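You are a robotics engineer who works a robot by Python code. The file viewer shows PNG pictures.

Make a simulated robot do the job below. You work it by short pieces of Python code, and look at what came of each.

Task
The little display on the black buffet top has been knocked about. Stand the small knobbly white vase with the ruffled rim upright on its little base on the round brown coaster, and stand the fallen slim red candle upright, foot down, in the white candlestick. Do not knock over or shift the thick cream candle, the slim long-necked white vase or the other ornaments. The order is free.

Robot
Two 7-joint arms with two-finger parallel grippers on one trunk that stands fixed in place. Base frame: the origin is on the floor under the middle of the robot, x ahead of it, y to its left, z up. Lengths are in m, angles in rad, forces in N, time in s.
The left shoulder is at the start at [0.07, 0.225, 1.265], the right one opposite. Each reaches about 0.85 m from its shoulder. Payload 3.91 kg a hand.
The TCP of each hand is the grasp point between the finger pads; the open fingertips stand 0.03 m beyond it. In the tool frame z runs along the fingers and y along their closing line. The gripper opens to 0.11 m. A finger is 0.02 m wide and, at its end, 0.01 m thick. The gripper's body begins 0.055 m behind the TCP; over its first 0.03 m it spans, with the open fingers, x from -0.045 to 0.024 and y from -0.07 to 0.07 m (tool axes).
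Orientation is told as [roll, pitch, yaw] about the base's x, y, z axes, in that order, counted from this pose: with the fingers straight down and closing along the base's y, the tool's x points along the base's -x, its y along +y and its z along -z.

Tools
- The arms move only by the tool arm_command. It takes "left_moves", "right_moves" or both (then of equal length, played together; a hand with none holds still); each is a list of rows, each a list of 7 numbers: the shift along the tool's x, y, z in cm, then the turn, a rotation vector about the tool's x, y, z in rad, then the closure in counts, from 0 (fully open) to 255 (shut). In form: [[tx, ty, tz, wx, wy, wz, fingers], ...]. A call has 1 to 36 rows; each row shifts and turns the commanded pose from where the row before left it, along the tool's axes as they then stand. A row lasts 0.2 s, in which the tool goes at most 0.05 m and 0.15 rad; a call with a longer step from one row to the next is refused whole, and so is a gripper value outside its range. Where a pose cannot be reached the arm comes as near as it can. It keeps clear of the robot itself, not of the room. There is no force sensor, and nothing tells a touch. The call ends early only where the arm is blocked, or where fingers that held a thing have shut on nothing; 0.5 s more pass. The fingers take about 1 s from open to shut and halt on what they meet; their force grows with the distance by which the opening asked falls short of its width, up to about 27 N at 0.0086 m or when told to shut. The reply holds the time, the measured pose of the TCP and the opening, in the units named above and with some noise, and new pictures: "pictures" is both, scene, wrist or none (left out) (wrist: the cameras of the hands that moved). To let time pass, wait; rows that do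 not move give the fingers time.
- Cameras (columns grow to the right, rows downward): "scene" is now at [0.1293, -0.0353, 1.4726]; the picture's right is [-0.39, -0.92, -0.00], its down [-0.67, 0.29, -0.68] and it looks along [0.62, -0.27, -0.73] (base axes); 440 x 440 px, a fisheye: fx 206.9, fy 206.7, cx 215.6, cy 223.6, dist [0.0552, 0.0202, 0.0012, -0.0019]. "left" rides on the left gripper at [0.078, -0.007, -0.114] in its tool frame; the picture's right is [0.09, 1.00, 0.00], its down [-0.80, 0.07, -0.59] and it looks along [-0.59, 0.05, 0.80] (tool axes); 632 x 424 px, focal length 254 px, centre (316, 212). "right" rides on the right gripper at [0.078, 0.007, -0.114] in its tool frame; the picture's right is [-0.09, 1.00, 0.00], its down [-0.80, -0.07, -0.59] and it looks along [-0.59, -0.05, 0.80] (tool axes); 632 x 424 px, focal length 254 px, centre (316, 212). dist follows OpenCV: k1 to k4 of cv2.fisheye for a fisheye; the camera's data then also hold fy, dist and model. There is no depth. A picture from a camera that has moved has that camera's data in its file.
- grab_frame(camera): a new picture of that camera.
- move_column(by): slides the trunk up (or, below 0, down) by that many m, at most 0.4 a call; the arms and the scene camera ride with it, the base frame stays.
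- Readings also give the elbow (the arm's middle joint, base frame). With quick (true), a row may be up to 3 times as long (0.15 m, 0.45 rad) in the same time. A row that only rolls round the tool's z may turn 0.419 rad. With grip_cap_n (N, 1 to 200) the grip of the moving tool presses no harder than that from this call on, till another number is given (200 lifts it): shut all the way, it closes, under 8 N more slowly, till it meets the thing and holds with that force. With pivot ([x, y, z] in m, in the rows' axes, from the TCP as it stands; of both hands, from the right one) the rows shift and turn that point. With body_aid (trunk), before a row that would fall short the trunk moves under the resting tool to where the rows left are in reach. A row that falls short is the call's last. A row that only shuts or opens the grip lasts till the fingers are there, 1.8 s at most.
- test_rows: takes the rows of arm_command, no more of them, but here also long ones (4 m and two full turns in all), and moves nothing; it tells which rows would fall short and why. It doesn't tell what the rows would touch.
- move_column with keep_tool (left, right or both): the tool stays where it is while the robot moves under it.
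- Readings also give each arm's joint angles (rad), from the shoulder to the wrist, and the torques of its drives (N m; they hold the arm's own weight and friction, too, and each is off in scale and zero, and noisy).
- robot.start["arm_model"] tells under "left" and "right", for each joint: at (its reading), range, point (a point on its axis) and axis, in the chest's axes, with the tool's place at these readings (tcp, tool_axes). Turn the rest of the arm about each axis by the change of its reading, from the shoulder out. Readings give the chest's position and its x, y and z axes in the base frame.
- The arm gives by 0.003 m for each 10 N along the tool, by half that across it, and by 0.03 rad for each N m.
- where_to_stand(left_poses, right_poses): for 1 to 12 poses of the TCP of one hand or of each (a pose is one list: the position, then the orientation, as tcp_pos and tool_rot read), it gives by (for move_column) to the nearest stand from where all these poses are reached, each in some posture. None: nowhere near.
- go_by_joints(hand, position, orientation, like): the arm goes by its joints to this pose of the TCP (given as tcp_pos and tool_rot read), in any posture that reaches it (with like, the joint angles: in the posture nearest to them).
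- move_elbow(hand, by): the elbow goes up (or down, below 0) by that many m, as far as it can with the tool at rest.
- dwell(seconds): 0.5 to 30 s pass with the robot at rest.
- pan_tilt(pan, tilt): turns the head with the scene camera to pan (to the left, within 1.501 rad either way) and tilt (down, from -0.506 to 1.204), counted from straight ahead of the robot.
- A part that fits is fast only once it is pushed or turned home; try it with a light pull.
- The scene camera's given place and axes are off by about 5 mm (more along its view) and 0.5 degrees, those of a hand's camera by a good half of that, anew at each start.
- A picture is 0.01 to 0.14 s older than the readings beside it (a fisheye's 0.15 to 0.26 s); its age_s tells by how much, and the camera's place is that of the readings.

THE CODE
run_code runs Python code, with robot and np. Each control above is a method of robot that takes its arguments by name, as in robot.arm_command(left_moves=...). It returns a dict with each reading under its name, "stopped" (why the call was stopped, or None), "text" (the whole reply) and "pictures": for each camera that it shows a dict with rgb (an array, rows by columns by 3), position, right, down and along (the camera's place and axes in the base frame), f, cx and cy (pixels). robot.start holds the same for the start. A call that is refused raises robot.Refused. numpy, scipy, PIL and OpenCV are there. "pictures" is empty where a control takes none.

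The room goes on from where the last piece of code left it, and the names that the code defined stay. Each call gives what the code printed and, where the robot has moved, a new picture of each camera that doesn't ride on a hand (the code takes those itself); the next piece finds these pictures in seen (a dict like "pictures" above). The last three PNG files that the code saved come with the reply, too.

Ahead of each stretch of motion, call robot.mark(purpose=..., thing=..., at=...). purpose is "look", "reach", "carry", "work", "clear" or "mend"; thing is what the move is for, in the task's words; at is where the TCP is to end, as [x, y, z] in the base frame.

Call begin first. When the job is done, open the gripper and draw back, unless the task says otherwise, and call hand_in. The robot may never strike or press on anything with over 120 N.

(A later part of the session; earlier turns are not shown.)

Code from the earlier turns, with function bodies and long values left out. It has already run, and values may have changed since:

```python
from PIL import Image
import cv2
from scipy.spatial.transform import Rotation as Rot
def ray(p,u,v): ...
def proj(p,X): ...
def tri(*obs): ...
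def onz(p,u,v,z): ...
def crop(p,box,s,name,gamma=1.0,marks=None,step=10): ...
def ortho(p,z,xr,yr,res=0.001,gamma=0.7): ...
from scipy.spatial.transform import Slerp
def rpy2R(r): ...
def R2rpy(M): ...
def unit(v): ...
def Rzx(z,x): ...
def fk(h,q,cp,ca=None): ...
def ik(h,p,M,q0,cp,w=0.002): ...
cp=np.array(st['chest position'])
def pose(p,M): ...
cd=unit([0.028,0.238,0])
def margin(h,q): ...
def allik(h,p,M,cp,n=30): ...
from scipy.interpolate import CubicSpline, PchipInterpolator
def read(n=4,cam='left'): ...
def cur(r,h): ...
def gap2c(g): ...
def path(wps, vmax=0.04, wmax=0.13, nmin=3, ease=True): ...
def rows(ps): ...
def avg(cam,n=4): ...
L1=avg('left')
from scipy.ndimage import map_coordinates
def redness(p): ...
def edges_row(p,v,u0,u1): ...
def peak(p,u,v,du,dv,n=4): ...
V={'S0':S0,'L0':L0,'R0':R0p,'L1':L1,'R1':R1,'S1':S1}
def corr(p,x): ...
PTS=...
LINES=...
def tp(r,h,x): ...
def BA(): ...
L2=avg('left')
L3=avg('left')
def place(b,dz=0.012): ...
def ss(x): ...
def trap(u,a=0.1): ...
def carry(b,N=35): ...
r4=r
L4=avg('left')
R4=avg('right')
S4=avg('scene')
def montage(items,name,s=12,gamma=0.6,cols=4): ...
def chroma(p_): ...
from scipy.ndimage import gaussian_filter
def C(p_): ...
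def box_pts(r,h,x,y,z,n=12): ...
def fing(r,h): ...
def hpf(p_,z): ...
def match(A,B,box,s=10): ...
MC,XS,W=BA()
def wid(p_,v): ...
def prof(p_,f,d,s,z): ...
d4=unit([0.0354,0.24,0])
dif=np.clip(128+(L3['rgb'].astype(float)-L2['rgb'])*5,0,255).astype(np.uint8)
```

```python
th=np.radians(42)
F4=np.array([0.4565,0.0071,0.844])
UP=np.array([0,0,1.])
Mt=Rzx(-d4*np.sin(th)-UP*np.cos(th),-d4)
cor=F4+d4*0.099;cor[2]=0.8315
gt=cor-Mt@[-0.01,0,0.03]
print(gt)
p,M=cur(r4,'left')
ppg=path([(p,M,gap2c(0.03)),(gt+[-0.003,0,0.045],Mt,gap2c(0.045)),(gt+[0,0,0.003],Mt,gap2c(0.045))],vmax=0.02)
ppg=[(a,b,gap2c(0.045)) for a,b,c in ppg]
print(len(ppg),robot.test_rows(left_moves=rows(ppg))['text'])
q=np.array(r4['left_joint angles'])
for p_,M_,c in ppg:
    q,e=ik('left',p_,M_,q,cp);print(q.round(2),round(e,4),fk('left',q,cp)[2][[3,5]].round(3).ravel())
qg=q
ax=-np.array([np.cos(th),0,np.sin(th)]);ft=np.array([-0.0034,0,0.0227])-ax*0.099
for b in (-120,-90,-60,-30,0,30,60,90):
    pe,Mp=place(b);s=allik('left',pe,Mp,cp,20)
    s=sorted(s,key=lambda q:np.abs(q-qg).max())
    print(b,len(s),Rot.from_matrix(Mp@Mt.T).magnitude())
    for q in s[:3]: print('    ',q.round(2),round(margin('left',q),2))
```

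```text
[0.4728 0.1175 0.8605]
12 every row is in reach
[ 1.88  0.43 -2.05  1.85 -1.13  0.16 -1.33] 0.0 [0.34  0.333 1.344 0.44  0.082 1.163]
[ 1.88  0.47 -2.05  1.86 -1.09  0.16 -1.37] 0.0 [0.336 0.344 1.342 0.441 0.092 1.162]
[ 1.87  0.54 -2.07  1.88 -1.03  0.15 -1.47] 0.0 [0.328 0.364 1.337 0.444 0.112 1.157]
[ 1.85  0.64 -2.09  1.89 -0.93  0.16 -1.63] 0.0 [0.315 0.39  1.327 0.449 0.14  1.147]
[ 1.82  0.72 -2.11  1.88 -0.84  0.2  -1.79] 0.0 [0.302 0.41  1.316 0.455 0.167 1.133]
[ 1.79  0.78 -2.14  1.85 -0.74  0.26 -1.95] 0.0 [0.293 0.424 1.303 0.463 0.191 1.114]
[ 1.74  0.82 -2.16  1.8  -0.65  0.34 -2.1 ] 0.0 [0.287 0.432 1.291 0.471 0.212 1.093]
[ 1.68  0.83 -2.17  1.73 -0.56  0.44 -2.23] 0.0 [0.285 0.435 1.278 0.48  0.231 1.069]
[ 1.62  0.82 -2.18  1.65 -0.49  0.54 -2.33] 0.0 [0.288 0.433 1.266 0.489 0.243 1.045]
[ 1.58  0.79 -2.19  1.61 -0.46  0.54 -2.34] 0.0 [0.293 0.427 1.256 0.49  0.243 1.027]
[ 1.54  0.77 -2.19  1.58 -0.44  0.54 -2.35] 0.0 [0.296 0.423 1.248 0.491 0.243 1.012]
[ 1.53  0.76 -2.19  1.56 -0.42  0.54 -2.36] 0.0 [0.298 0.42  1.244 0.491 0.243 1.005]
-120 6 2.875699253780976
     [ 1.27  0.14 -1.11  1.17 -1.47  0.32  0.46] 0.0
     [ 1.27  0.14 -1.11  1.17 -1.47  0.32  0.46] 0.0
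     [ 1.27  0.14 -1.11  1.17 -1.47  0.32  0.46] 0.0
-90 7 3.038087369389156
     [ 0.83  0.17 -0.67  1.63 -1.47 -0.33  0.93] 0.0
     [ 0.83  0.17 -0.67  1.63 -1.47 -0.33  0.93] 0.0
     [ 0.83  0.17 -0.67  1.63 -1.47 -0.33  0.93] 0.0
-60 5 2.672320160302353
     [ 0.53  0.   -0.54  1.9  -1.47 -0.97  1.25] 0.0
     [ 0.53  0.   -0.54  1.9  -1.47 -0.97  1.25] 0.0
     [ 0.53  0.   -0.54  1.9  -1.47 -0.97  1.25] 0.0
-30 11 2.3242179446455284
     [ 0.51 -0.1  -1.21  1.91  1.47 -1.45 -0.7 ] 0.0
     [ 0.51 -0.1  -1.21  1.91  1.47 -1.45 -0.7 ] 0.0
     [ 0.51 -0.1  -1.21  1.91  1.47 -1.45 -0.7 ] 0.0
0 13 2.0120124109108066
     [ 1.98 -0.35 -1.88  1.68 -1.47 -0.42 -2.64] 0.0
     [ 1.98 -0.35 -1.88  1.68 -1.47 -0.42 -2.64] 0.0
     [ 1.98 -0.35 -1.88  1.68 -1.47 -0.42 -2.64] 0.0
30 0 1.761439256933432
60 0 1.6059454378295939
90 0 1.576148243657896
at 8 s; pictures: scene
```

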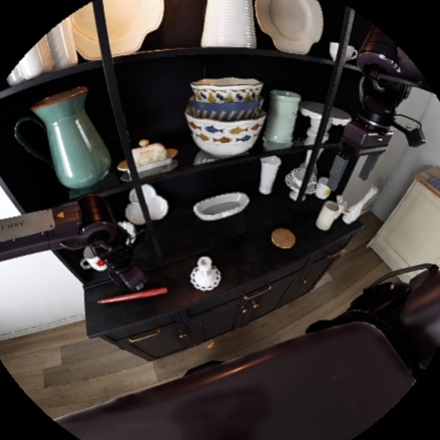

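```python
def carry(p,M,b,N=33,long=True,dz=0.010):
    pe,Mp=place(b,dz)
    sw=Rot.align_vectors([Mp[:,2]],[M[:,2]])[0]
    tw=Rot.from_matrix((sw.as_matrix()@M).T@Mp).as_rotvec()[2]
    if long and tw>0: tw-=2*np.pi
    fp=PchipInterpolator([0,0.03,0.12,0.3,0.55,0.8,0.93,1],[p,p+[0,0,0.01],p+[-0.012,0,0.065],[0.425,0.09,1.01],[0.41,0.04,1.05],[0.43,-0.06,1.07],pe+[-0.003,0.008,0.012],pe])
    out=[]
    for i in range(N+1):
        u=i/N
        out.append((fp(u),Rot.from_rotvec(sw.as_rotvec()*trap((u-0.12)/0.85,0.2)).as_matrix()@M@Rot.from_rotvec([0,0,tw*trap((u-0.02)/0.96,0.07)]).as_matrix(),255))
    return out,tw
for b,lg in ((-15,False),(0,False),(-75,True),(-50,True),(-62,True)):
    pp,tw=carry(gt+[0,0,0.02],Mt,b,long=lg)
    al=ppg[::2]+pp[::2]+[(pp[-1][0]-[0,0,0.045],pp[-1][1],255)]
    rw=np.array(rows(pp))
    print(b,tw,np.linalg.norm(rw[:,3:6],axis=1).max(),robot.test_rows(left_moves=rows(al))['text'])
q=qg
for p_,M_,c in pp:
    q,e=ik('left',p_,M_,q,cp);print(q.round(2),round(e,4),(p_+M_@ft).round(3),(p_+M_@(ft+ax*0.245)).round(3),(p_+M_@[0.11,0,-0.114]).round(3),fk('left',q,cp)[2][5].round(2))
```

```text
-15 2.016117298729574 0.08125029784560792 every row is in reach
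0 1.7677425118867238 0.07839277581512215 left hand would fall short: row 22, 23 (row 22: the arm would meet the robot's body; short by 0.013 m and 0.07 rad; another posture of the arm reaches the last pose; with body_aid the robot looks for a place from which the rows are in reach)
-75 -3.4326705938360242 0.11730485880814998 every row is in reach
-50 -3.7576456748496962 0.13027296304298908 every row is in reach
-62 -3.598930510993254 0.12383634765285999 every row is in reach
[ 1.57  0.79 -2.19  1.6  -0.45  0.54 -2.35] 0.0 [0.456 0.007 0.861] [0.492 0.249 0.861] [0.472 0.112 1.039] [0.49 0.24 1.02]
[ 1.59  0.8  -2.18  1.62 -0.47  0.54 -2.33] 0.0 [0.457 0.007 0.871] [0.492 0.25  0.871] [0.472 0.112 1.049] [0.49 0.24 1.03]
[ 1.62  0.83 -2.17  1.66 -0.5   0.54 -2.28] 0.0 [0.458 0.007 0.888] [0.485 0.25  0.888] [0.475 0.111 1.066] [0.49 0.24 1.05]
[ 1.66  0.87 -2.14  1.71 -0.55  0.54 -2.17] 0.0 [0.46  0.006 0.909] [0.469 0.251 0.91 ] [0.481 0.111 1.086] [0.48 0.24 1.07]
[ 1.68  0.9  -2.11  1.76 -0.6   0.53 -2.04] 0.0 [0.463 0.006 0.925] [0.45  0.251 0.93 ] [0.49  0.111 1.102] [0.48 0.24 1.09]
[ 1.7   0.93 -2.08  1.8  -0.63  0.52 -1.9 ] 0.0 [0.466 0.006 0.937] [0.431 0.248 0.946] [0.497 0.111 1.112] [0.47 0.24 1.1 ]
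[ 1.71  0.96 -2.05  1.85 -0.66  0.5  -1.76] 0.0 [0.468 0.004 0.947] [0.411 0.241 0.963] [0.502 0.11  1.121] [0.47 0.24 1.11]
[ 1.72  0.98 -2.02  1.9  -0.68  0.48 -1.62] 0.0 [0.469 0.001 0.956] [0.391 0.232 0.979] [0.506 0.109 1.129] [0.46 0.23 1.13]
[ 1.72  1.   -1.99  1.95 -0.69  0.45 -1.47] 0.0 [ 0.471 -0.001  0.963] [0.372 0.22  0.994] [0.509 0.109 1.134] [0.45 0.23 1.14]
[ 1.72  1.02 -1.96  1.99 -0.7   0.41 -1.32] 0.0 [ 0.473 -0.003  0.969] [0.354 0.207 1.008] [0.511 0.11  1.137] [0.44 0.22 1.14]
[ 1.72  1.03 -1.94  2.03 -0.7   0.38 -1.17] 0.0 [ 0.477 -0.004  0.973] [0.34  0.193 1.022] [0.514 0.113 1.139] [0.43 0.22 1.15]
[ 1.72  1.04 -1.92  2.06 -0.71  0.35 -1.02] 0.0 [ 0.481 -0.003  0.975] [0.328 0.179 1.034] [0.517 0.117 1.14 ] [0.42 0.21 1.16]
[ 1.71  1.05 -1.89  2.09 -0.71  0.32 -0.88] 0.0 [ 0.484 -0.002  0.977] [0.317 0.163 1.047] [0.518 0.122 1.139] [0.42 0.21 1.16]
[ 1.71  1.06 -1.87  2.12 -0.71  0.29 -0.73] 0.0 [ 0.486 -0.001  0.979] [0.308 0.147 1.059] [0.518 0.128 1.137] [0.41 0.2  1.17]
[ 1.7   1.06 -1.85  2.14 -0.7   0.26 -0.59] 0.0 [0.488 0.001 0.979] [0.301 0.13  1.071] [0.517 0.134 1.135] [0.41 0.2  1.17]
[ 1.69  1.06 -1.83  2.16 -0.7   0.22 -0.44] 0.0 [0.489 0.002 0.979] [0.296 0.113 1.083] [0.514 0.139 1.132] [0.4  0.19 1.18]
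[ 1.69  1.05 -1.81  2.18 -0.7   0.19 -0.3 ] 0.0 [0.489 0.003 0.979] [0.293 0.095 1.094] [0.511 0.144 1.128] [0.39 0.18 1.18]
[ 1.68  1.04 -1.8   2.2  -0.7   0.15 -0.15] 0.0 [0.489 0.003 0.978] [0.293 0.077 1.106] [0.506 0.148 1.124] [0.39 0.18 1.18]
[ 1.67  1.03 -1.78  2.21 -0.7   0.12 -0.  ] 0.0 [0.488 0.002 0.977] [0.294 0.058 1.117] [0.499 0.152 1.12 ] [0.39 0.17 1.19]
[ 1.66  1.01 -1.76  2.22 -0.69  0.08  0.14] 0.0 [ 0.487 -0.     0.976] [0.298 0.039 1.127] [0.492 0.153 1.115] [0.38 0.16 1.19]
[ 1.65  0.98 -1.74  2.22 -0.69  0.04  0.29] 0.0 [ 0.486 -0.005  0.975] [0.305 0.019 1.138] [0.485 0.151 1.11 ] [0.38 0.15 1.19]
[ 1.65  0.94 -1.72  2.22 -0.69 -0.    0.44] 0.0 [ 0.485 -0.011  0.974] [ 0.313 -0.001  1.148] [0.477 0.148 1.106] [0.38 0.14 1.2 ]
[ 1.63  0.89 -1.7   2.21 -0.7  -0.04  0.59] 0.0 [ 0.483 -0.019  0.973] [ 0.323 -0.021  1.158] [0.468 0.142 1.101] [0.38 0.13 1.2 ]
[ 1.62  0.85 -1.68  2.2  -0.7  -0.09  0.74] 0.0 [ 0.481 -0.029  0.971] [ 0.335 -0.04   1.168] [0.459 0.134 1.097] [0.38 0.11 1.2 ]
[ 1.61  0.8  -1.67  2.19 -0.71 -0.13  0.89] 0.0 [ 0.479 -0.039  0.97 ] [ 0.348 -0.059  1.176] [0.449 0.125 1.092] [0.38 0.1  1.2 ]
[ 1.6   0.75 -1.65  2.17 -0.72 -0.17  1.03] 0.0 [ 0.477 -0.051  0.968] [ 0.362 -0.075  1.183] [0.438 0.114 1.087] [0.37 0.08 1.2 ]
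[ 1.58  0.71 -1.63  2.15 -0.73 -0.21  1.17] 0.0 [ 0.474 -0.062  0.966] [ 0.376 -0.089  1.189] [0.427 0.103 1.082] [0.37 0.07 1.2 ]
[ 1.56  0.66 -1.62  2.13 -0.74 -0.26  1.3 ] 0.0 [ 0.471 -0.074  0.964] [ 0.391 -0.101  1.194] [0.415 0.09  1.076] [0.37 0.06 1.2 ]
[ 1.54  0.61 -1.6   2.1  -0.74 -0.29  1.42] 0.0 [ 0.468 -0.088  0.961] [ 0.406 -0.112  1.197] [0.405 0.075 1.071] [0.37 0.04 1.2 ]
[ 1.52  0.57 -1.58  2.06 -0.75 -0.32  1.55] 0.0 [ 0.465 -0.103  0.958] [ 0.422 -0.122  1.198] [0.395 0.059 1.066] [0.38 0.03 1.2 ]
[ 1.5   0.53 -1.57  2.03 -0.76 -0.35  1.66] 0.0 [ 0.461 -0.116  0.955] [ 0.438 -0.128  1.199] [0.385 0.043 1.062] [0.38 0.02 1.19]
[ 1.48  0.51 -1.55  2.01 -0.77 -0.37  1.75] 0.0 [ 0.457 -0.125  0.952] [ 0.45  -0.129  1.197] [0.376 0.033 1.059] [0.38 0.01 1.19]
[ 1.46  0.49 -1.55  2.   -0.76 -0.38  1.78] 0.0 [ 0.456 -0.131  0.948] [ 0.456 -0.131  1.193] [0.373 0.026 1.054] [0.38 0.01 1.19]
[ 1.45  0.48 -1.56  1.98 -0.74 -0.39  1.77] 0.0 [ 0.457 -0.133  0.941] [ 0.457 -0.133  1.186] [0.374 0.023 1.047] [0.38 0.01 1.18]
at 8 s; pictures: scene
```

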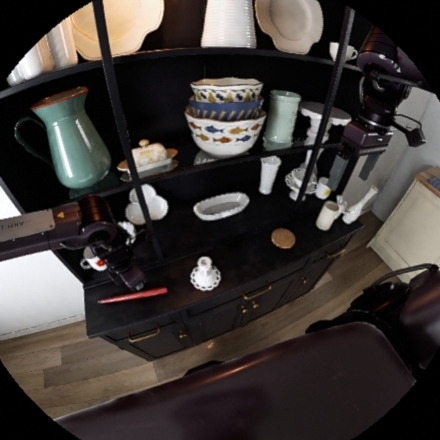

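```python
robot.mark(purpose='mend',thing='slim red candle',at=[float(x) for x in gt])
p,M=cur(r4,'left')
ppg=path([(p,M,0),(gt+[-0.003,0,0.045],Mt,0),(gt+[0,0,0.002],Mt,0)],vmax=0.02)
ppg=[(a,b_,gap2c(0.042)) for a,b_,c in ppg]
r=robot.arm_command(left_moves=rows(ppg));print(r['text']);r5=r
print(ppg[-1][0],tp(r5,'left',[-0.01,0,0.03]))
L5=avg('left');R5=avg('right')
crop(L5,(100,0,500,260),4,'a.png',0.5)
crop(R5,(510,90,632,170),11,'b.png',0.5,marks=proj(C(R5),fing(r5,'left')))
```

```text
time: 10.4
left_tcp_pos: [0.4736, 0.1176, 0.8656]
left_tool_rot: [-0.006, 0.735, 1.417]
left_finger_gap: 0.0419
left_joint angles: [1.52, 0.778, -2.166, 1.567, -0.45, 0.534, -2.377]
left_joint torques: [10.46, -0.16, 6.47, -0.16, 0.68, -0.05, -0.21]
left_elbow: [0.2953, 0.4274, 1.2432]
right_tcp_pos: [0.3239, -0.4286, 1.2792]
right_tool_rot: [0.002, -0.003, 0.001]
right_finger_gap: 0.1096
right_joint angles: [0.269, 2.56, -0.073, 1.909, -1.464, 0.99, 1.785]
right_joint torques: [4.93, 7.32, 5.41, -6.46, 0.1, -0.04, 0.05]
right_elbow: [0.0231, -0.3914, 1.5098]
left joints allow a turn about the tool's z of: [0.873, -5.934]
trunk travel left (down, up): [-0.76, 0.18]
chest position: [0.0028, -0.0005, 1.2658]
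chest axes: [[1.0, 0.0001, -0.0022], [-0.0001, 1.0, 0.0004], [0.0022, -0.0004, 1.0]]
head pan, tilt: [-0.405, 0.82]
[0.4728 0.1175 0.8625] [0.4718 0.105  0.8366]
at 10 s; pictures: scene, a.png, b.png
```

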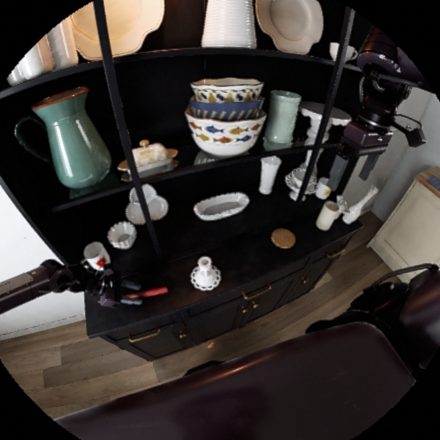

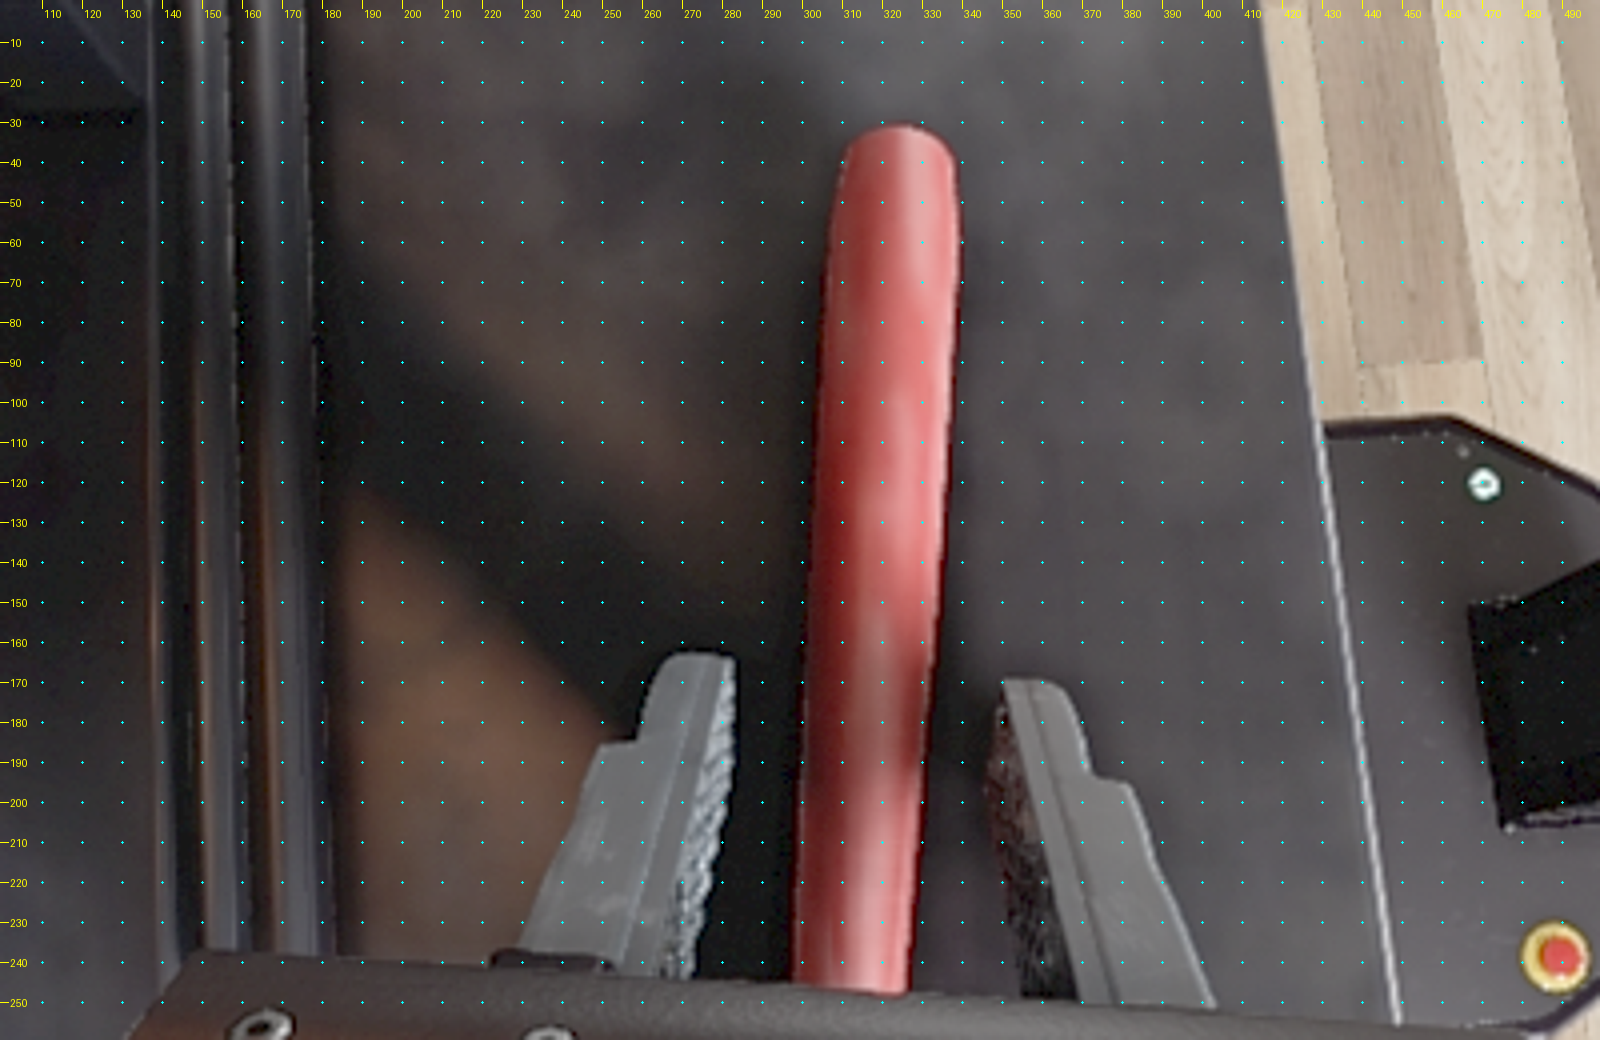

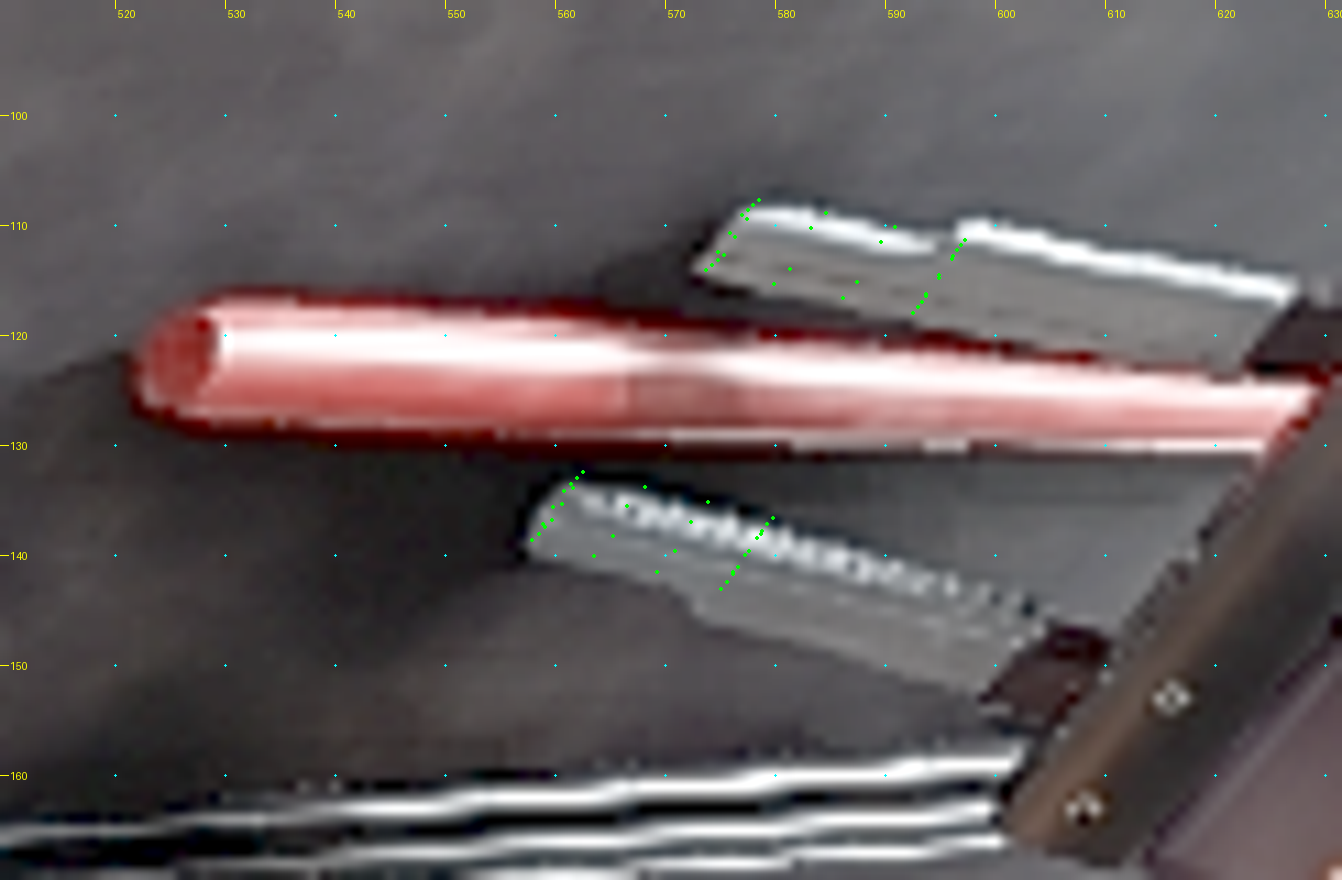

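```python
V['L5']=L5;V['R5']=R5
def ring(c,a,r,n=40):
    a=unit(a);u=unit(np.cross(a,[0.3,0.2,1]) if abs(a[2])<.9 else np.cross(a,[1,0,0]));v=np.cross(a,u);t=np.linspace(0,2*np.pi,n,endpoint=False)
    return np.array(c)+r*(np.outer(np.cos(t),u)+np.outer(np.sin(t),v))
for z in (0.840,0.844,0.848):
    f=onz(W['L4'],342.8,55.7,z);uv=proj(C(L5),ring(f,d4,0.0095));print(z,uv.min(0),uv.max(0),proj(C(L5),f))
print(L5['rgb'][26:36,324,0])
for z in (0.840,0.844,0.848):
    f=onz(W['L4'],342.8,55.7,z)
    print(z,[ (prof(W['L4'],f.copy(),d4,s,z)[2],prof(C(L5),f.copy(),d4,s,z)[2]) for s in (0.04,0.075,0.1)])
for z in (0.83,0.834,0.838):
    A,B,D=[hpf(C(x),z) for x in (L5,L1,L2)]
    print(z,[(match(A,B,box,14),match(A,D,box,14)) for box in ((290,325,380,378),(195,335,270,378))])
```

```text
0.84 [311.5881  40.3576] [338.7773  60.4409] [[325.142   50.9328]]
0.844 [311.2337  35.7443] [339.0506  56.7432] [[325.0995  46.8145]]
0.848 [310.8496  30.7534] [339.3223  52.7476] [[325.0413  42.3624]]
[ 35  33  32  32  37  71 133 140 141 141]
0.84 [(np.float64(0.0218), np.float64(0.0219)), (np.float64(0.0215), np.float64(0.0212)), (np.float64(0.0202), np.float64(0.0198))]
0.844 [(np.float64(0.0215), np.float64(0.0213)), (np.float64(0.0211), np.float64(0.0208)), (np.float64(0.0198), np.float64(0.0194))]
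0.848 [(np.float64(0.0211), np.float64(0.0208)), (np.float64(0.0208), np.float64(0.0203)), (np.float64(0.0193), np.float64(0.0189))]
0.83 [(array([-9.22, -0.73,  0.92]), array([-9.86,  0.92,  0.9 ])), (array([-8.26, -0.98,  0.79]), array([-10.85,   1.02,   0.76]))]
0.834 [(array([-3.07,  0.94,  0.93]), array([-2.76,  1.13,  0.91])), (array([-3.01,  0.67,  0.79]), array([-3.51,  1.31,  0.77]))]
0.838 [(array([3.1 , 3.22, 0.94]), array([4.39, 1.86, 0.93])), (array([2.18, 3.14, 0.88]), array([3.46, 2.23, 0.71]))]
at 10 s; pictures: none, as the robot has not moved
```

```python
p,M=cur(r5,'left')
def wrow(M,d,c,w=(0,0,0)): return [float(x) for x in M.T@np.array(d)*100]+[float(x) for x in M.T@np.array(w,float)]+[c]
r=robot.arm_command(left_moves=[wrow(M,[0,0,0.0025],255),[0,0,0,0,0,0,255]],grip_cap_n=10);print(r['text']);r6=r
L6=avg('left')
print([prof(C(L6),F4.copy(),d4,s,.847) for s in (0.04,0.075)],[prof(C(L5),F4.copy(),d4,s,.847) for s in (0.04,0.075)])
robot.mark(purpose='carry',thing='slim red candle',at=[float(x) for x in place(-62,-0.025)[0]])
r=robot.arm_command(left_moves=[wrow(M,[0,0,z],255) for z in (0.004,0.008,0.008)]);print(r['text']);r7=r
L7=avg('left');R7=avg('right');S7=avg('scene')
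montage([(L6,(250,10,390,260)),(L7,(250,10,390,260))],'a.png',s=4,cols=2)
crop(R7,(510,90,632,170),11,'b.png',0.5)
```

```text
time: 11.8
left_tcp_pos: [0.4741, 0.1177, 0.8656]
left_tool_rot: [-0.001, 0.734, 1.419]
left_finger_gap: 0.0281
left_joint angles: [1.522, 0.778, -2.166, 1.567, -0.456, 0.538, -2.377]
left_joint torques: [11.37, 0.96, 6.8, 0.7, 0.89, 0.22, -0.21]
left_elbow: [0.295, 0.422, 1.2411]
right_tcp_pos: [0.326, -0.4282, 1.2804]
right_tool_rot: [0.002, -0.003, 0.001]
right_finger_gap: 0.1096
right_joint angles: [0.269, 2.56, -0.072, 1.909, -1.464, 0.99, 1.785]
right_joint torques: [5.83, 7.84, 5.04, -5.96, -0.02, 0.0, 0.02]
right_elbow: [0.0231, -0.3914, 1.5098]
left joints allow a turn about the tool's z of: [0.873, -5.934]
trunk travel left (down, up): [-0.76, 0.18]
chest position: [0.0036, -0.0004, 1.2634]
chest axes: [[1.0, 0.0, -0.003], [0.0, 1.0, 0.0004], [0.003, -0.0004, 1.0]]
head pan, tilt: [-0.405, 0.82]
[(np.float64(-0.0126), np.float64(0.0083), np.float64(0.0209)), (np.float64(-0.0122), np.float64(0.0081), np.float64(0.0203))] [(np.float64(-0.0114), np.float64(0.0095), np.float64(0.0209)), (np.float64(-0.0112), np.float64(0.0092), np.float64(0.0204))]
time: 13.6
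left_tcp_pos: [0.4737, 0.1178, 0.8841]
left_tool_rot: [-0.001, 0.734, 1.421]
left_finger_gap: 0.0185
left_joint angles: [1.564, 0.806, -2.157, 1.614, -0.485, 0.534, -2.361]
left_joint torques: [12.85, 0.53, 8.3, 0.72, 1.34, 0.42, -0.13]
left_elbow: [0.2922, 0.4315, 1.2512]
right_tcp_pos: [0.3264, -0.4281, 1.2803]
right_tool_rot: [0.002, -0.003, 0.001]
right_finger_gap: 0.1096
right_joint angles: [0.269, 2.56, -0.072, 1.909, -1.464, 0.99, 1.785]
right_joint torques: [5.35, 7.6, 5.01, -6.09, 0.01, 0.01, 0.01]
right_elbow: [0.0231, -0.3914, 1.5098]
left joints allow a turn about the tool's z of: [0.873, -5.76]
trunk travel left (down, up): [-0.76, 0.18]
chest position: [0.0041, -0.0003, 1.2634]
chest axes: [[1.0, 0.0, -0.0034], [0.0, 1.0, 0.0004], [0.0034, -0.0004, 1.0]]
head pan, tilt: [-0.405, 0.82]
at 14 s; pictures: scene, t.png, a.png, b.png
```

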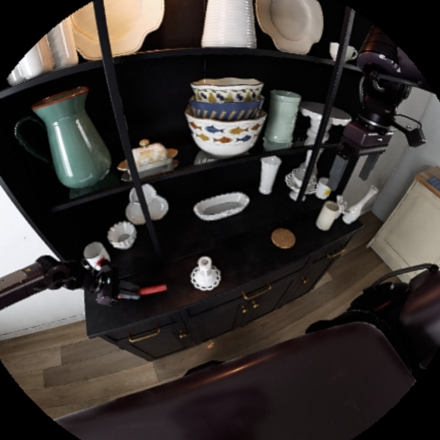

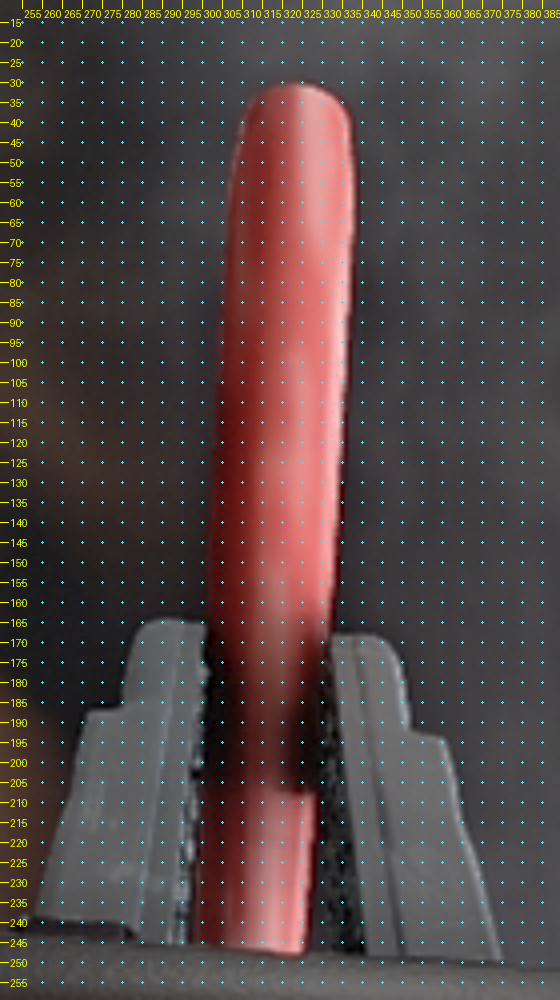

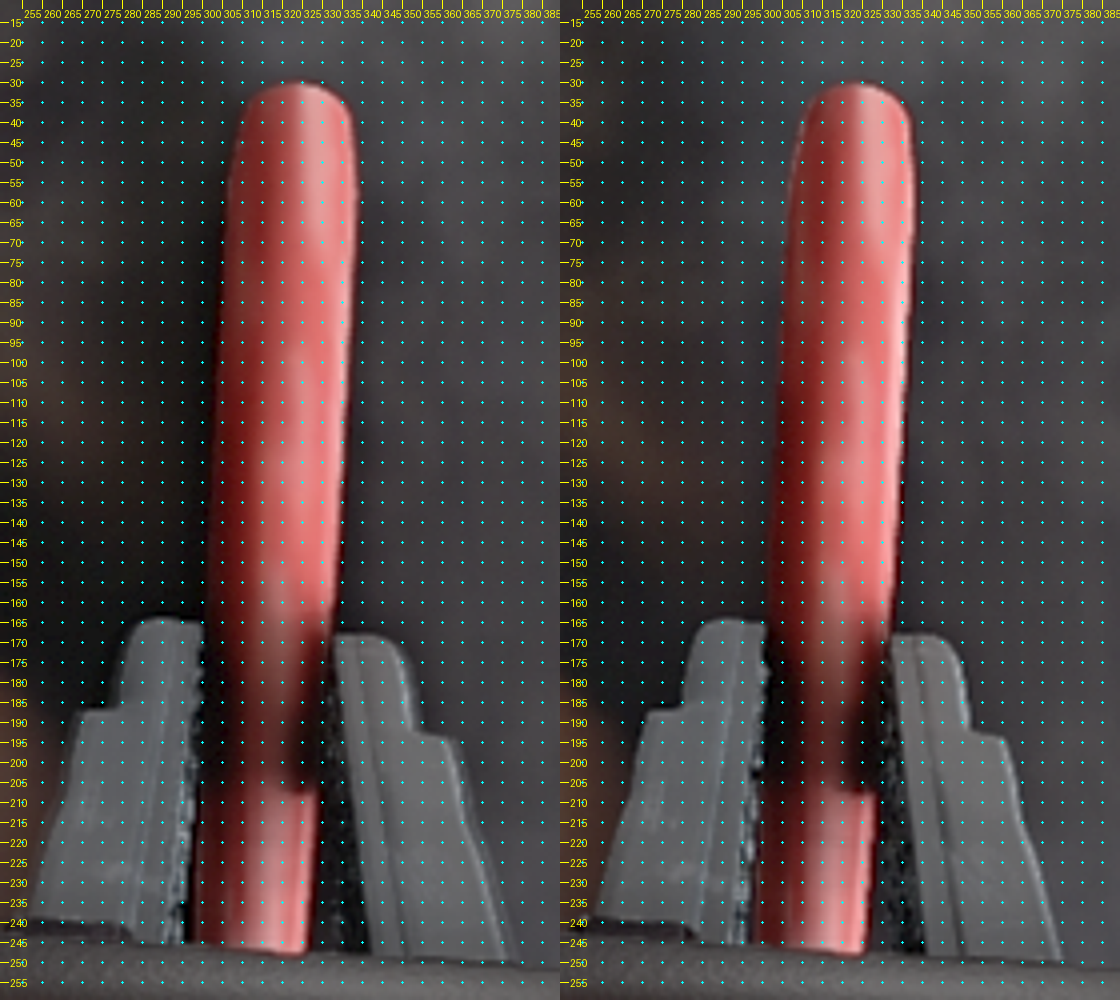

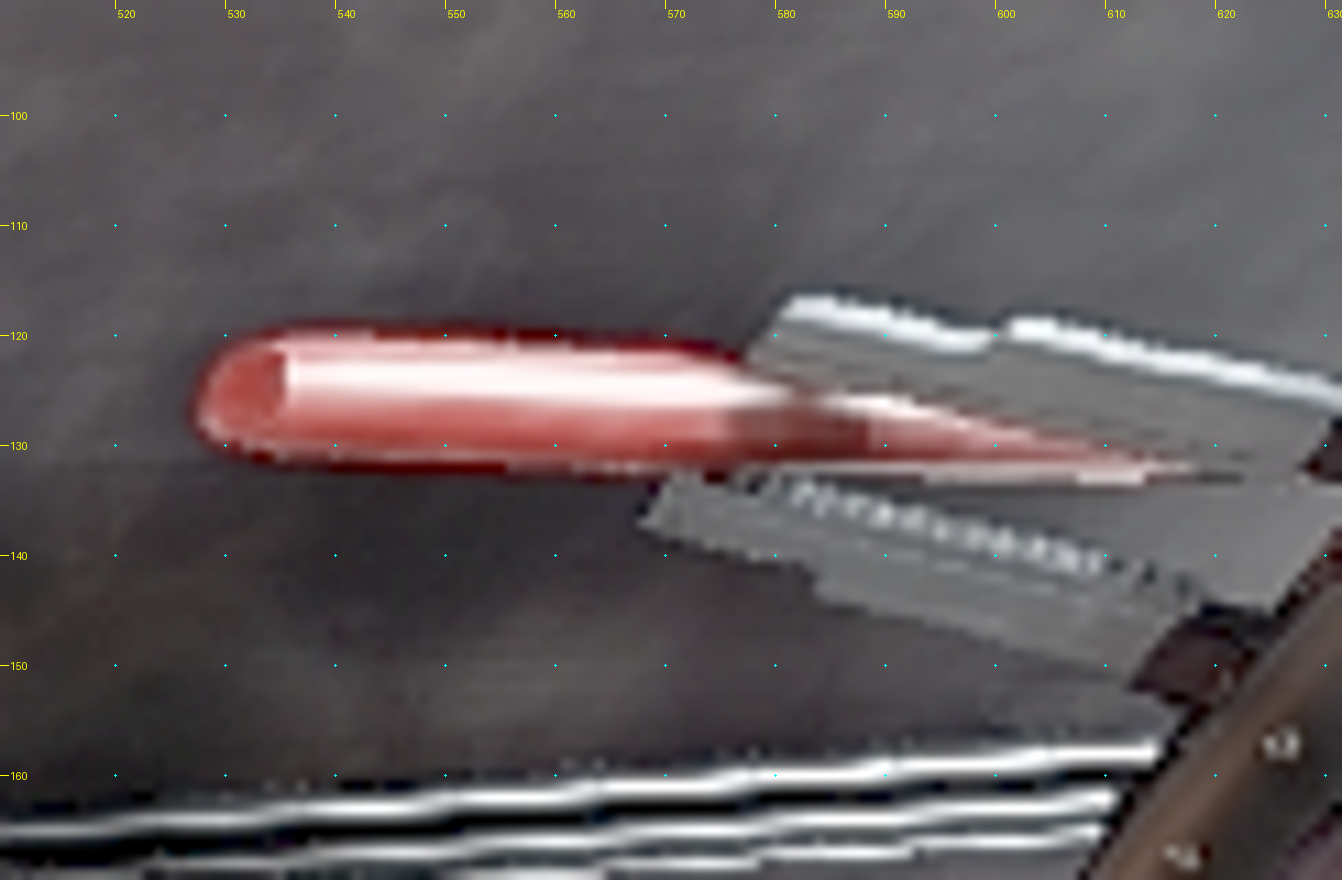

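```python
L8=avg('left');print(L7['rgb'][27:35,323,0],L8['rgb'][27:35,323,0])
PTS['foot4']=PTS['foot4'][:3]+[('L5',323.7,42.4)]
LINES['front']+=[('L5',)+peak(L5,u,v,1,0,3) for u,v in((433,140),(439,180),(444.5,220))]
MC,XS,W=BA()
p6,M6=cur(r6,'left')
ft=M6.T@(XS['foot4']+[0.001,0,0]-p6);ax=M6.T@unit(d4+[0,0,-0.024]);print(ft,ax)
ax[1]=0;ax=unit(ax)
hole=XS['hole'].copy()
p,M=cur(r7,'left')
def carry2(p,M,b,N=22,dz=0.012):
    pe,Mp=place(b,dz);sl=Slerp([0,1],Rot.from_matrix([M,Mp]))
    fp=PchipInterpolator([0,0.045,0.15,0.35,0.6,0.8,0.92,1],[p,p+[0,0,0.01],p+[-0.012,-0.004,0.065],[0.44,0.07,1.02],[0.432,-0.01,1.06],[0.435,-0.085,1.08],pe+[-0.002,0.008,0.012],pe])
    return [(fp(i/N),sl(float(np.clip(trap((i/N-0.04)/0.93,0.15),0,1))).as_matrix(),255) for i in range(N+1)]
for b in (-45,-35,-15,-25):
    pp=carry2(p,M,b);pe,Mp,_=pp[-1]
    al=pp+[(pe-[0,0,0.045],Mp,255),(pe-[0,0,0.045]+0.08*unit(-Mp[:,2]*[1,1,0]),Mp,255)]
    rw=np.array(rows(pp))
    print(b,np.linalg.norm(rw[:,3:6],axis=1).max(),robot.test_rows(left_moves=rows(al))['text'])
q=np.array(r7['left_joint angles'])
for p_,M_,c in al:
    q,e=ik('left',p_,M_,q,cp);print(q.round(2),round(e,4),(p_+M_@ft).round(3),(p_+M_@(ft+ax*0.245)).round(3),(p_+M_@[0.11,0,-0.114]).round(3),fk('left',q,cp)[2][5].round(2))
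```

```text
[ 36  38  40  62 110 135 141 143] [ 36  36  39  59 106 130 136 137]
rms 0.6799255955932657
scene [-0.0004 -0.0014 -0.0065  0.0022 -0.0028  0.003 ] [0.0029 0.0033 0.0034 0.0049 0.004  0.005 ]
left [-0.0007  0.0006 -0.0028  0.0045  0.0005  0.0061] [0.0007 0.0008 0.0016 0.0027 0.0028 0.0035]
right [-0.0001  0.001   0.004  -0.004  -0.0009 -0.002 ] [0.0018 0.002  0.0031 0.0042 0.003  0.0032]
coaster [ 0.4942 -0.4886  0.8351] [0.0028 0.003  0.0055]
hole [ 0.4566 -0.1335  0.9327] [0.0012 0.0012 0.0029]
foot [0.4675 0.0063 0.8457] [0.0006 0.0008 0.0022]
cR [ 0.3825 -0.9405  0.822 ] [0.0059 0.0217 0.0205]
cL [0.3845 0.3054 0.8398] [0.0017 0.0055 0.0091]
wick [0.4928 0.2484 0.8554] [0.0028 0.0047 0.0088]
base [ 0.4573 -0.1324  0.8338] [0.0016 0.0016 0.0039]
foot4 [0.4567 0.0063 0.8469] [0.0007 0.0009 0.0013]
flower [0.6012 0.2    0.9066] [0.0066 0.0108 0.0094]
front [0.3815 0.8326] [0.0009 0.0021]
rail1 [0.5582 0.8481] [0.002  0.0041]
rail2 [0.564 0.857] [0.0019 0.0036]
0.006634519152845613
[ 0.0711 -0.0005  0.0894] [-0.7583  0.0047 -0.6518]
-45 0.14380323918465815 left hand would fall short: row 19, 20, 21, 22, 23, 24 (row 19: the arm would meet the robot's body; short by 0.012 m and 0.14 rad; another posture of the arm reaches the last pose; with body_aid the robot looks for a place from which the rows are in reach)
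-35 0.13730138564486521 left hand would fall short: row 21, 22, 23, 24 (row 21: the arm would meet the robot's body; short by 0.011 m and 0.052 rad; another posture of the arm reaches the last pose; with body_aid the robot looks for a place from which the rows are in reach)
-15 0.12495299356157899 left hand would fall short: row 24 (row 24: the arm would meet the robot's body; short by 0.014 m and 0.0 rad; another posture of the arm reaches the last pose; with body_aid the robot looks for a place from which the rows are in reach)
-25 0.13099731523966435 every row is in reach
[ 1.56  0.8  -2.16  1.6  -0.48  0.54 -2.36] 0.0 [0.457 0.006 0.865] [0.494 0.249 0.859] [0.473 0.113 1.042] [0.49 0.24 1.03]
[ 1.58  0.81 -2.15  1.62 -0.5   0.54 -2.35] 0.0 [0.457 0.006 0.875] [0.494 0.249 0.87 ] [0.473 0.113 1.053] [0.49 0.24 1.04]
[ 1.64  0.84 -2.15  1.68 -0.54  0.53 -2.35] 0.0 [0.452 0.006 0.896] [0.493 0.248 0.893] [0.466 0.11  1.074] [0.49 0.24 1.06]
[ 1.72  0.87 -2.15  1.76 -0.59  0.5  -2.37] 0.0 [0.442 0.005 0.919] [0.493 0.245 0.924] [0.452 0.104 1.1  ] [0.48 0.23 1.09]
[ 1.79  0.87 -2.15  1.84 -0.63  0.45 -2.41] 0.0 [0.431 0.004 0.932] [0.497 0.239 0.952] [0.433 0.095 1.118] [0.47 0.22 1.12]
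[ 1.86  0.86 -2.15  1.91 -0.68  0.39 -2.46] 0.0 [ 0.42  -0.001  0.943] [0.502 0.227 0.981] [0.412 0.082 1.133] [0.46 0.21 1.14]
[ 1.92  0.83 -2.14  1.97 -0.71  0.33 -2.49] 0.0 [ 0.41  -0.007  0.952] [0.506 0.211 1.009] [0.391 0.067 1.144] [0.45 0.19 1.16]
[ 1.97  0.8  -2.13  2.02 -0.74  0.27 -2.52] 0.0 [ 0.403 -0.014  0.958] [0.51  0.193 1.034] [0.371 0.053 1.151] [0.44 0.17 1.18]
[ 2.01  0.75 -2.12  2.06 -0.76  0.21 -2.55] 0.0 [ 0.398 -0.02   0.961] [0.513 0.174 1.057] [0.354 0.04  1.154] [0.42 0.15 1.19]
[ 2.05  0.69 -2.11  2.09 -0.78  0.15 -2.58] 0.0 [ 0.395 -0.026  0.962] [0.516 0.153 1.078] [0.338 0.029 1.153] [0.41 0.13 1.21]
[ 2.08  0.63 -2.09  2.11 -0.8   0.09 -2.6 ] 0.0 [ 0.394 -0.033  0.962] [0.516 0.129 1.098] [0.324 0.017 1.151] [0.4  0.11 1.21]
[ 2.11  0.56 -2.08  2.13 -0.81  0.03 -2.63] 0.0 [ 0.394 -0.041  0.962] [0.516 0.105 1.117] [0.311 0.007 1.146] [0.39 0.09 1.22]
[ 2.13  0.48 -2.06  2.14 -0.83 -0.02 -2.66] 0.0 [ 0.396 -0.049  0.962] [0.514 0.079 1.134] [ 0.3   -0.003  1.14 ] [0.38 0.07 1.22]
[ 2.16  0.41 -2.05  2.14 -0.84 -0.08 -2.68] 0.0 [ 0.4   -0.058  0.962] [0.511 0.052 1.15 ] [ 0.292 -0.012  1.133] [0.36 0.05 1.23]
[ 2.18  0.33 -2.04  2.14 -0.86 -0.13 -2.72] 0.0 [ 0.405 -0.067  0.963] [0.507 0.025 1.166] [ 0.286 -0.02   1.125] [0.35 0.03 1.23]
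[ 2.2   0.24 -2.03  2.12 -0.87 -0.18 -2.75] 0.0 [ 0.412 -0.078  0.965] [ 0.501 -0.004  1.18 ] [ 0.282 -0.029  1.118] [0.34 0.01 1.23]
[ 2.22  0.16 -2.02  2.1  -0.89 -0.23 -2.79] 0.0 [ 0.42  -0.089  0.967] [ 0.495 -0.033  1.193] [ 0.281 -0.037  1.111] [ 0.33 -0.01  1.23]
[ 2.24  0.08 -2.02  2.09 -0.9  -0.28 -2.84] 0.0 [ 0.429 -0.1    0.968] [ 0.486 -0.06   1.203] [ 0.282 -0.042  1.102] [ 0.33 -0.02  1.23]
[ 2.26  0.01 -2.02  2.07 -0.9  -0.34 -2.89] 0.0 [ 0.438 -0.108  0.967] [ 0.476 -0.084  1.208] [ 0.284 -0.045  1.09 ] [ 0.32 -0.04  1.22]
[ 2.26 -0.06 -2.04  2.05 -0.89 -0.41 -2.94] 0.0 [ 0.446 -0.117  0.963] [ 0.466 -0.106  1.207] [ 0.287 -0.048  1.076] [ 0.31 -0.05  1.21]
[ 2.26 -0.11 -2.06  2.03 -0.88 -0.45 -2.98] 0.0 [ 0.452 -0.125  0.958] [ 0.458 -0.121  1.203] [ 0.29  -0.051  1.064] [ 0.31 -0.05  1.2 ]
[ 2.25 -0.15 -2.07  2.02 -0.88 -0.48 -2.99] 0.0 [ 0.455 -0.13   0.952] [ 0.455 -0.13   1.197] [ 0.293 -0.054  1.055] [ 0.31 -0.06  1.19]
[ 2.23 -0.17 -2.08  2.   -0.87 -0.49 -3.  ] 0.0 [ 0.457 -0.133  0.945] [ 0.457 -0.133  1.19 ] [ 0.294 -0.057  1.048] [ 0.31 -0.06  1.18]
[ 2.14 -0.24 -2.17  1.95 -0.83 -0.58 -2.99] 0.0 [ 0.457 -0.133  0.9  ] [ 0.457 -0.133  1.145] [ 0.294 -0.057  1.003] [ 0.31 -0.06  1.14]
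[ 2.17 -0.29 -2.08  2.18 -1.06 -0.66 -2.67] 0.0 [ 0.384 -0.1    0.9  ] [ 0.384 -0.1    1.145] [ 0.222 -0.023  1.003] [ 0.23 -0.03  1.14]
at 14 s; pictures: scene
```

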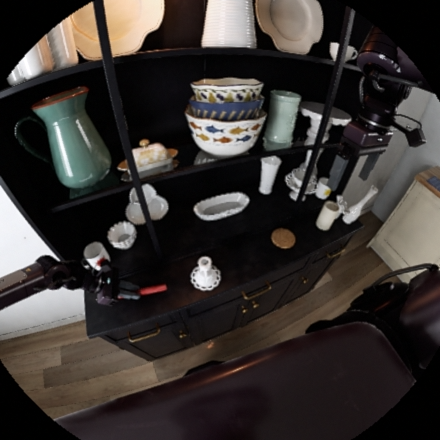

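```python
hole[2]=0.9355
pp=carry2(p,M,-23,N=23,dz=0.010);pe,Mp,_=pp[-1]
t=robot.test_rows(left_moves=rows(pp+[(pe-[0,0,0.045],Mp,255),(pe-[0,0,0.045]+0.06*unit(-Mp[:,2]*[1,1,0]),Mp,255)]))['text'];print(t)
if t.startswith('every'):
    robot.mark(purpose='carry',thing='slim red candle',at=[float(x) for x in pe-[0,0,0.035]])
    r=robot.arm_command(left_moves=rows(pp));print(r['text']);r9=r
    print(pe,tp(r9,'left',ft),cur(r9,'left')[1]@ax)
    L9=avg('left');R9=avg('right');S9=avg('scene')
    crop(L9,(240,0,410,260),5,'a.png',1.0)
    crop(R9,(420,90,632,260),7,'b.png',0.9)
    crop(S9,(160,180,250,300),9,'c.png',0.8)
```

```text
every row is in reach
time: 18.7
left_tcp_pos: [0.4371, -0.1255, 1.0588]
left_tool_rot: [0.004, -0.858, -0.398]
left_finger_gap: 0.0185
left_joint angles: [2.262, -0.201, -2.07, 1.995, -0.911, -0.463, -2.915]
left_joint torques: [9.4, 8.34, 5.78, -3.27, -0.34, -0.62, -0.21]
left_elbow: [0.2987, 0.1477, 1.4424]
right_tcp_pos: [0.3262, -0.4294, 1.2799]
right_tool_rot: [0.002, -0.001, 0.001]
right_finger_gap: 0.1096
right_joint angles: [0.267, 2.56, -0.068, 1.911, -1.464, 0.99, 1.791]
right_joint torques: [5.89, 7.59, 4.84, -6.0, -0.04, 0.0, -0.01]
right_elbow: [0.0231, -0.3914, 1.5098]
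left joints allow a turn about the tool's z of: [0.0, -6.283]
trunk travel left (down, up): [-0.76, 0.18]
chest position: [0.0047, -0.0031, 1.2655]
chest axes: [[1.0, 0.0, -0.003], [0.0, 1.0, 0.0023], [0.003, -0.0023, 1.0]]
head pan, tilt: [-0.405, 0.82]
[ 0.4371 -0.1246  1.0576] [ 0.4565 -0.1338  0.9466] [ 0.0016 -0.0035  1.    ]
at 19 s; pictures: scene, a.png, b.png, c.png
```

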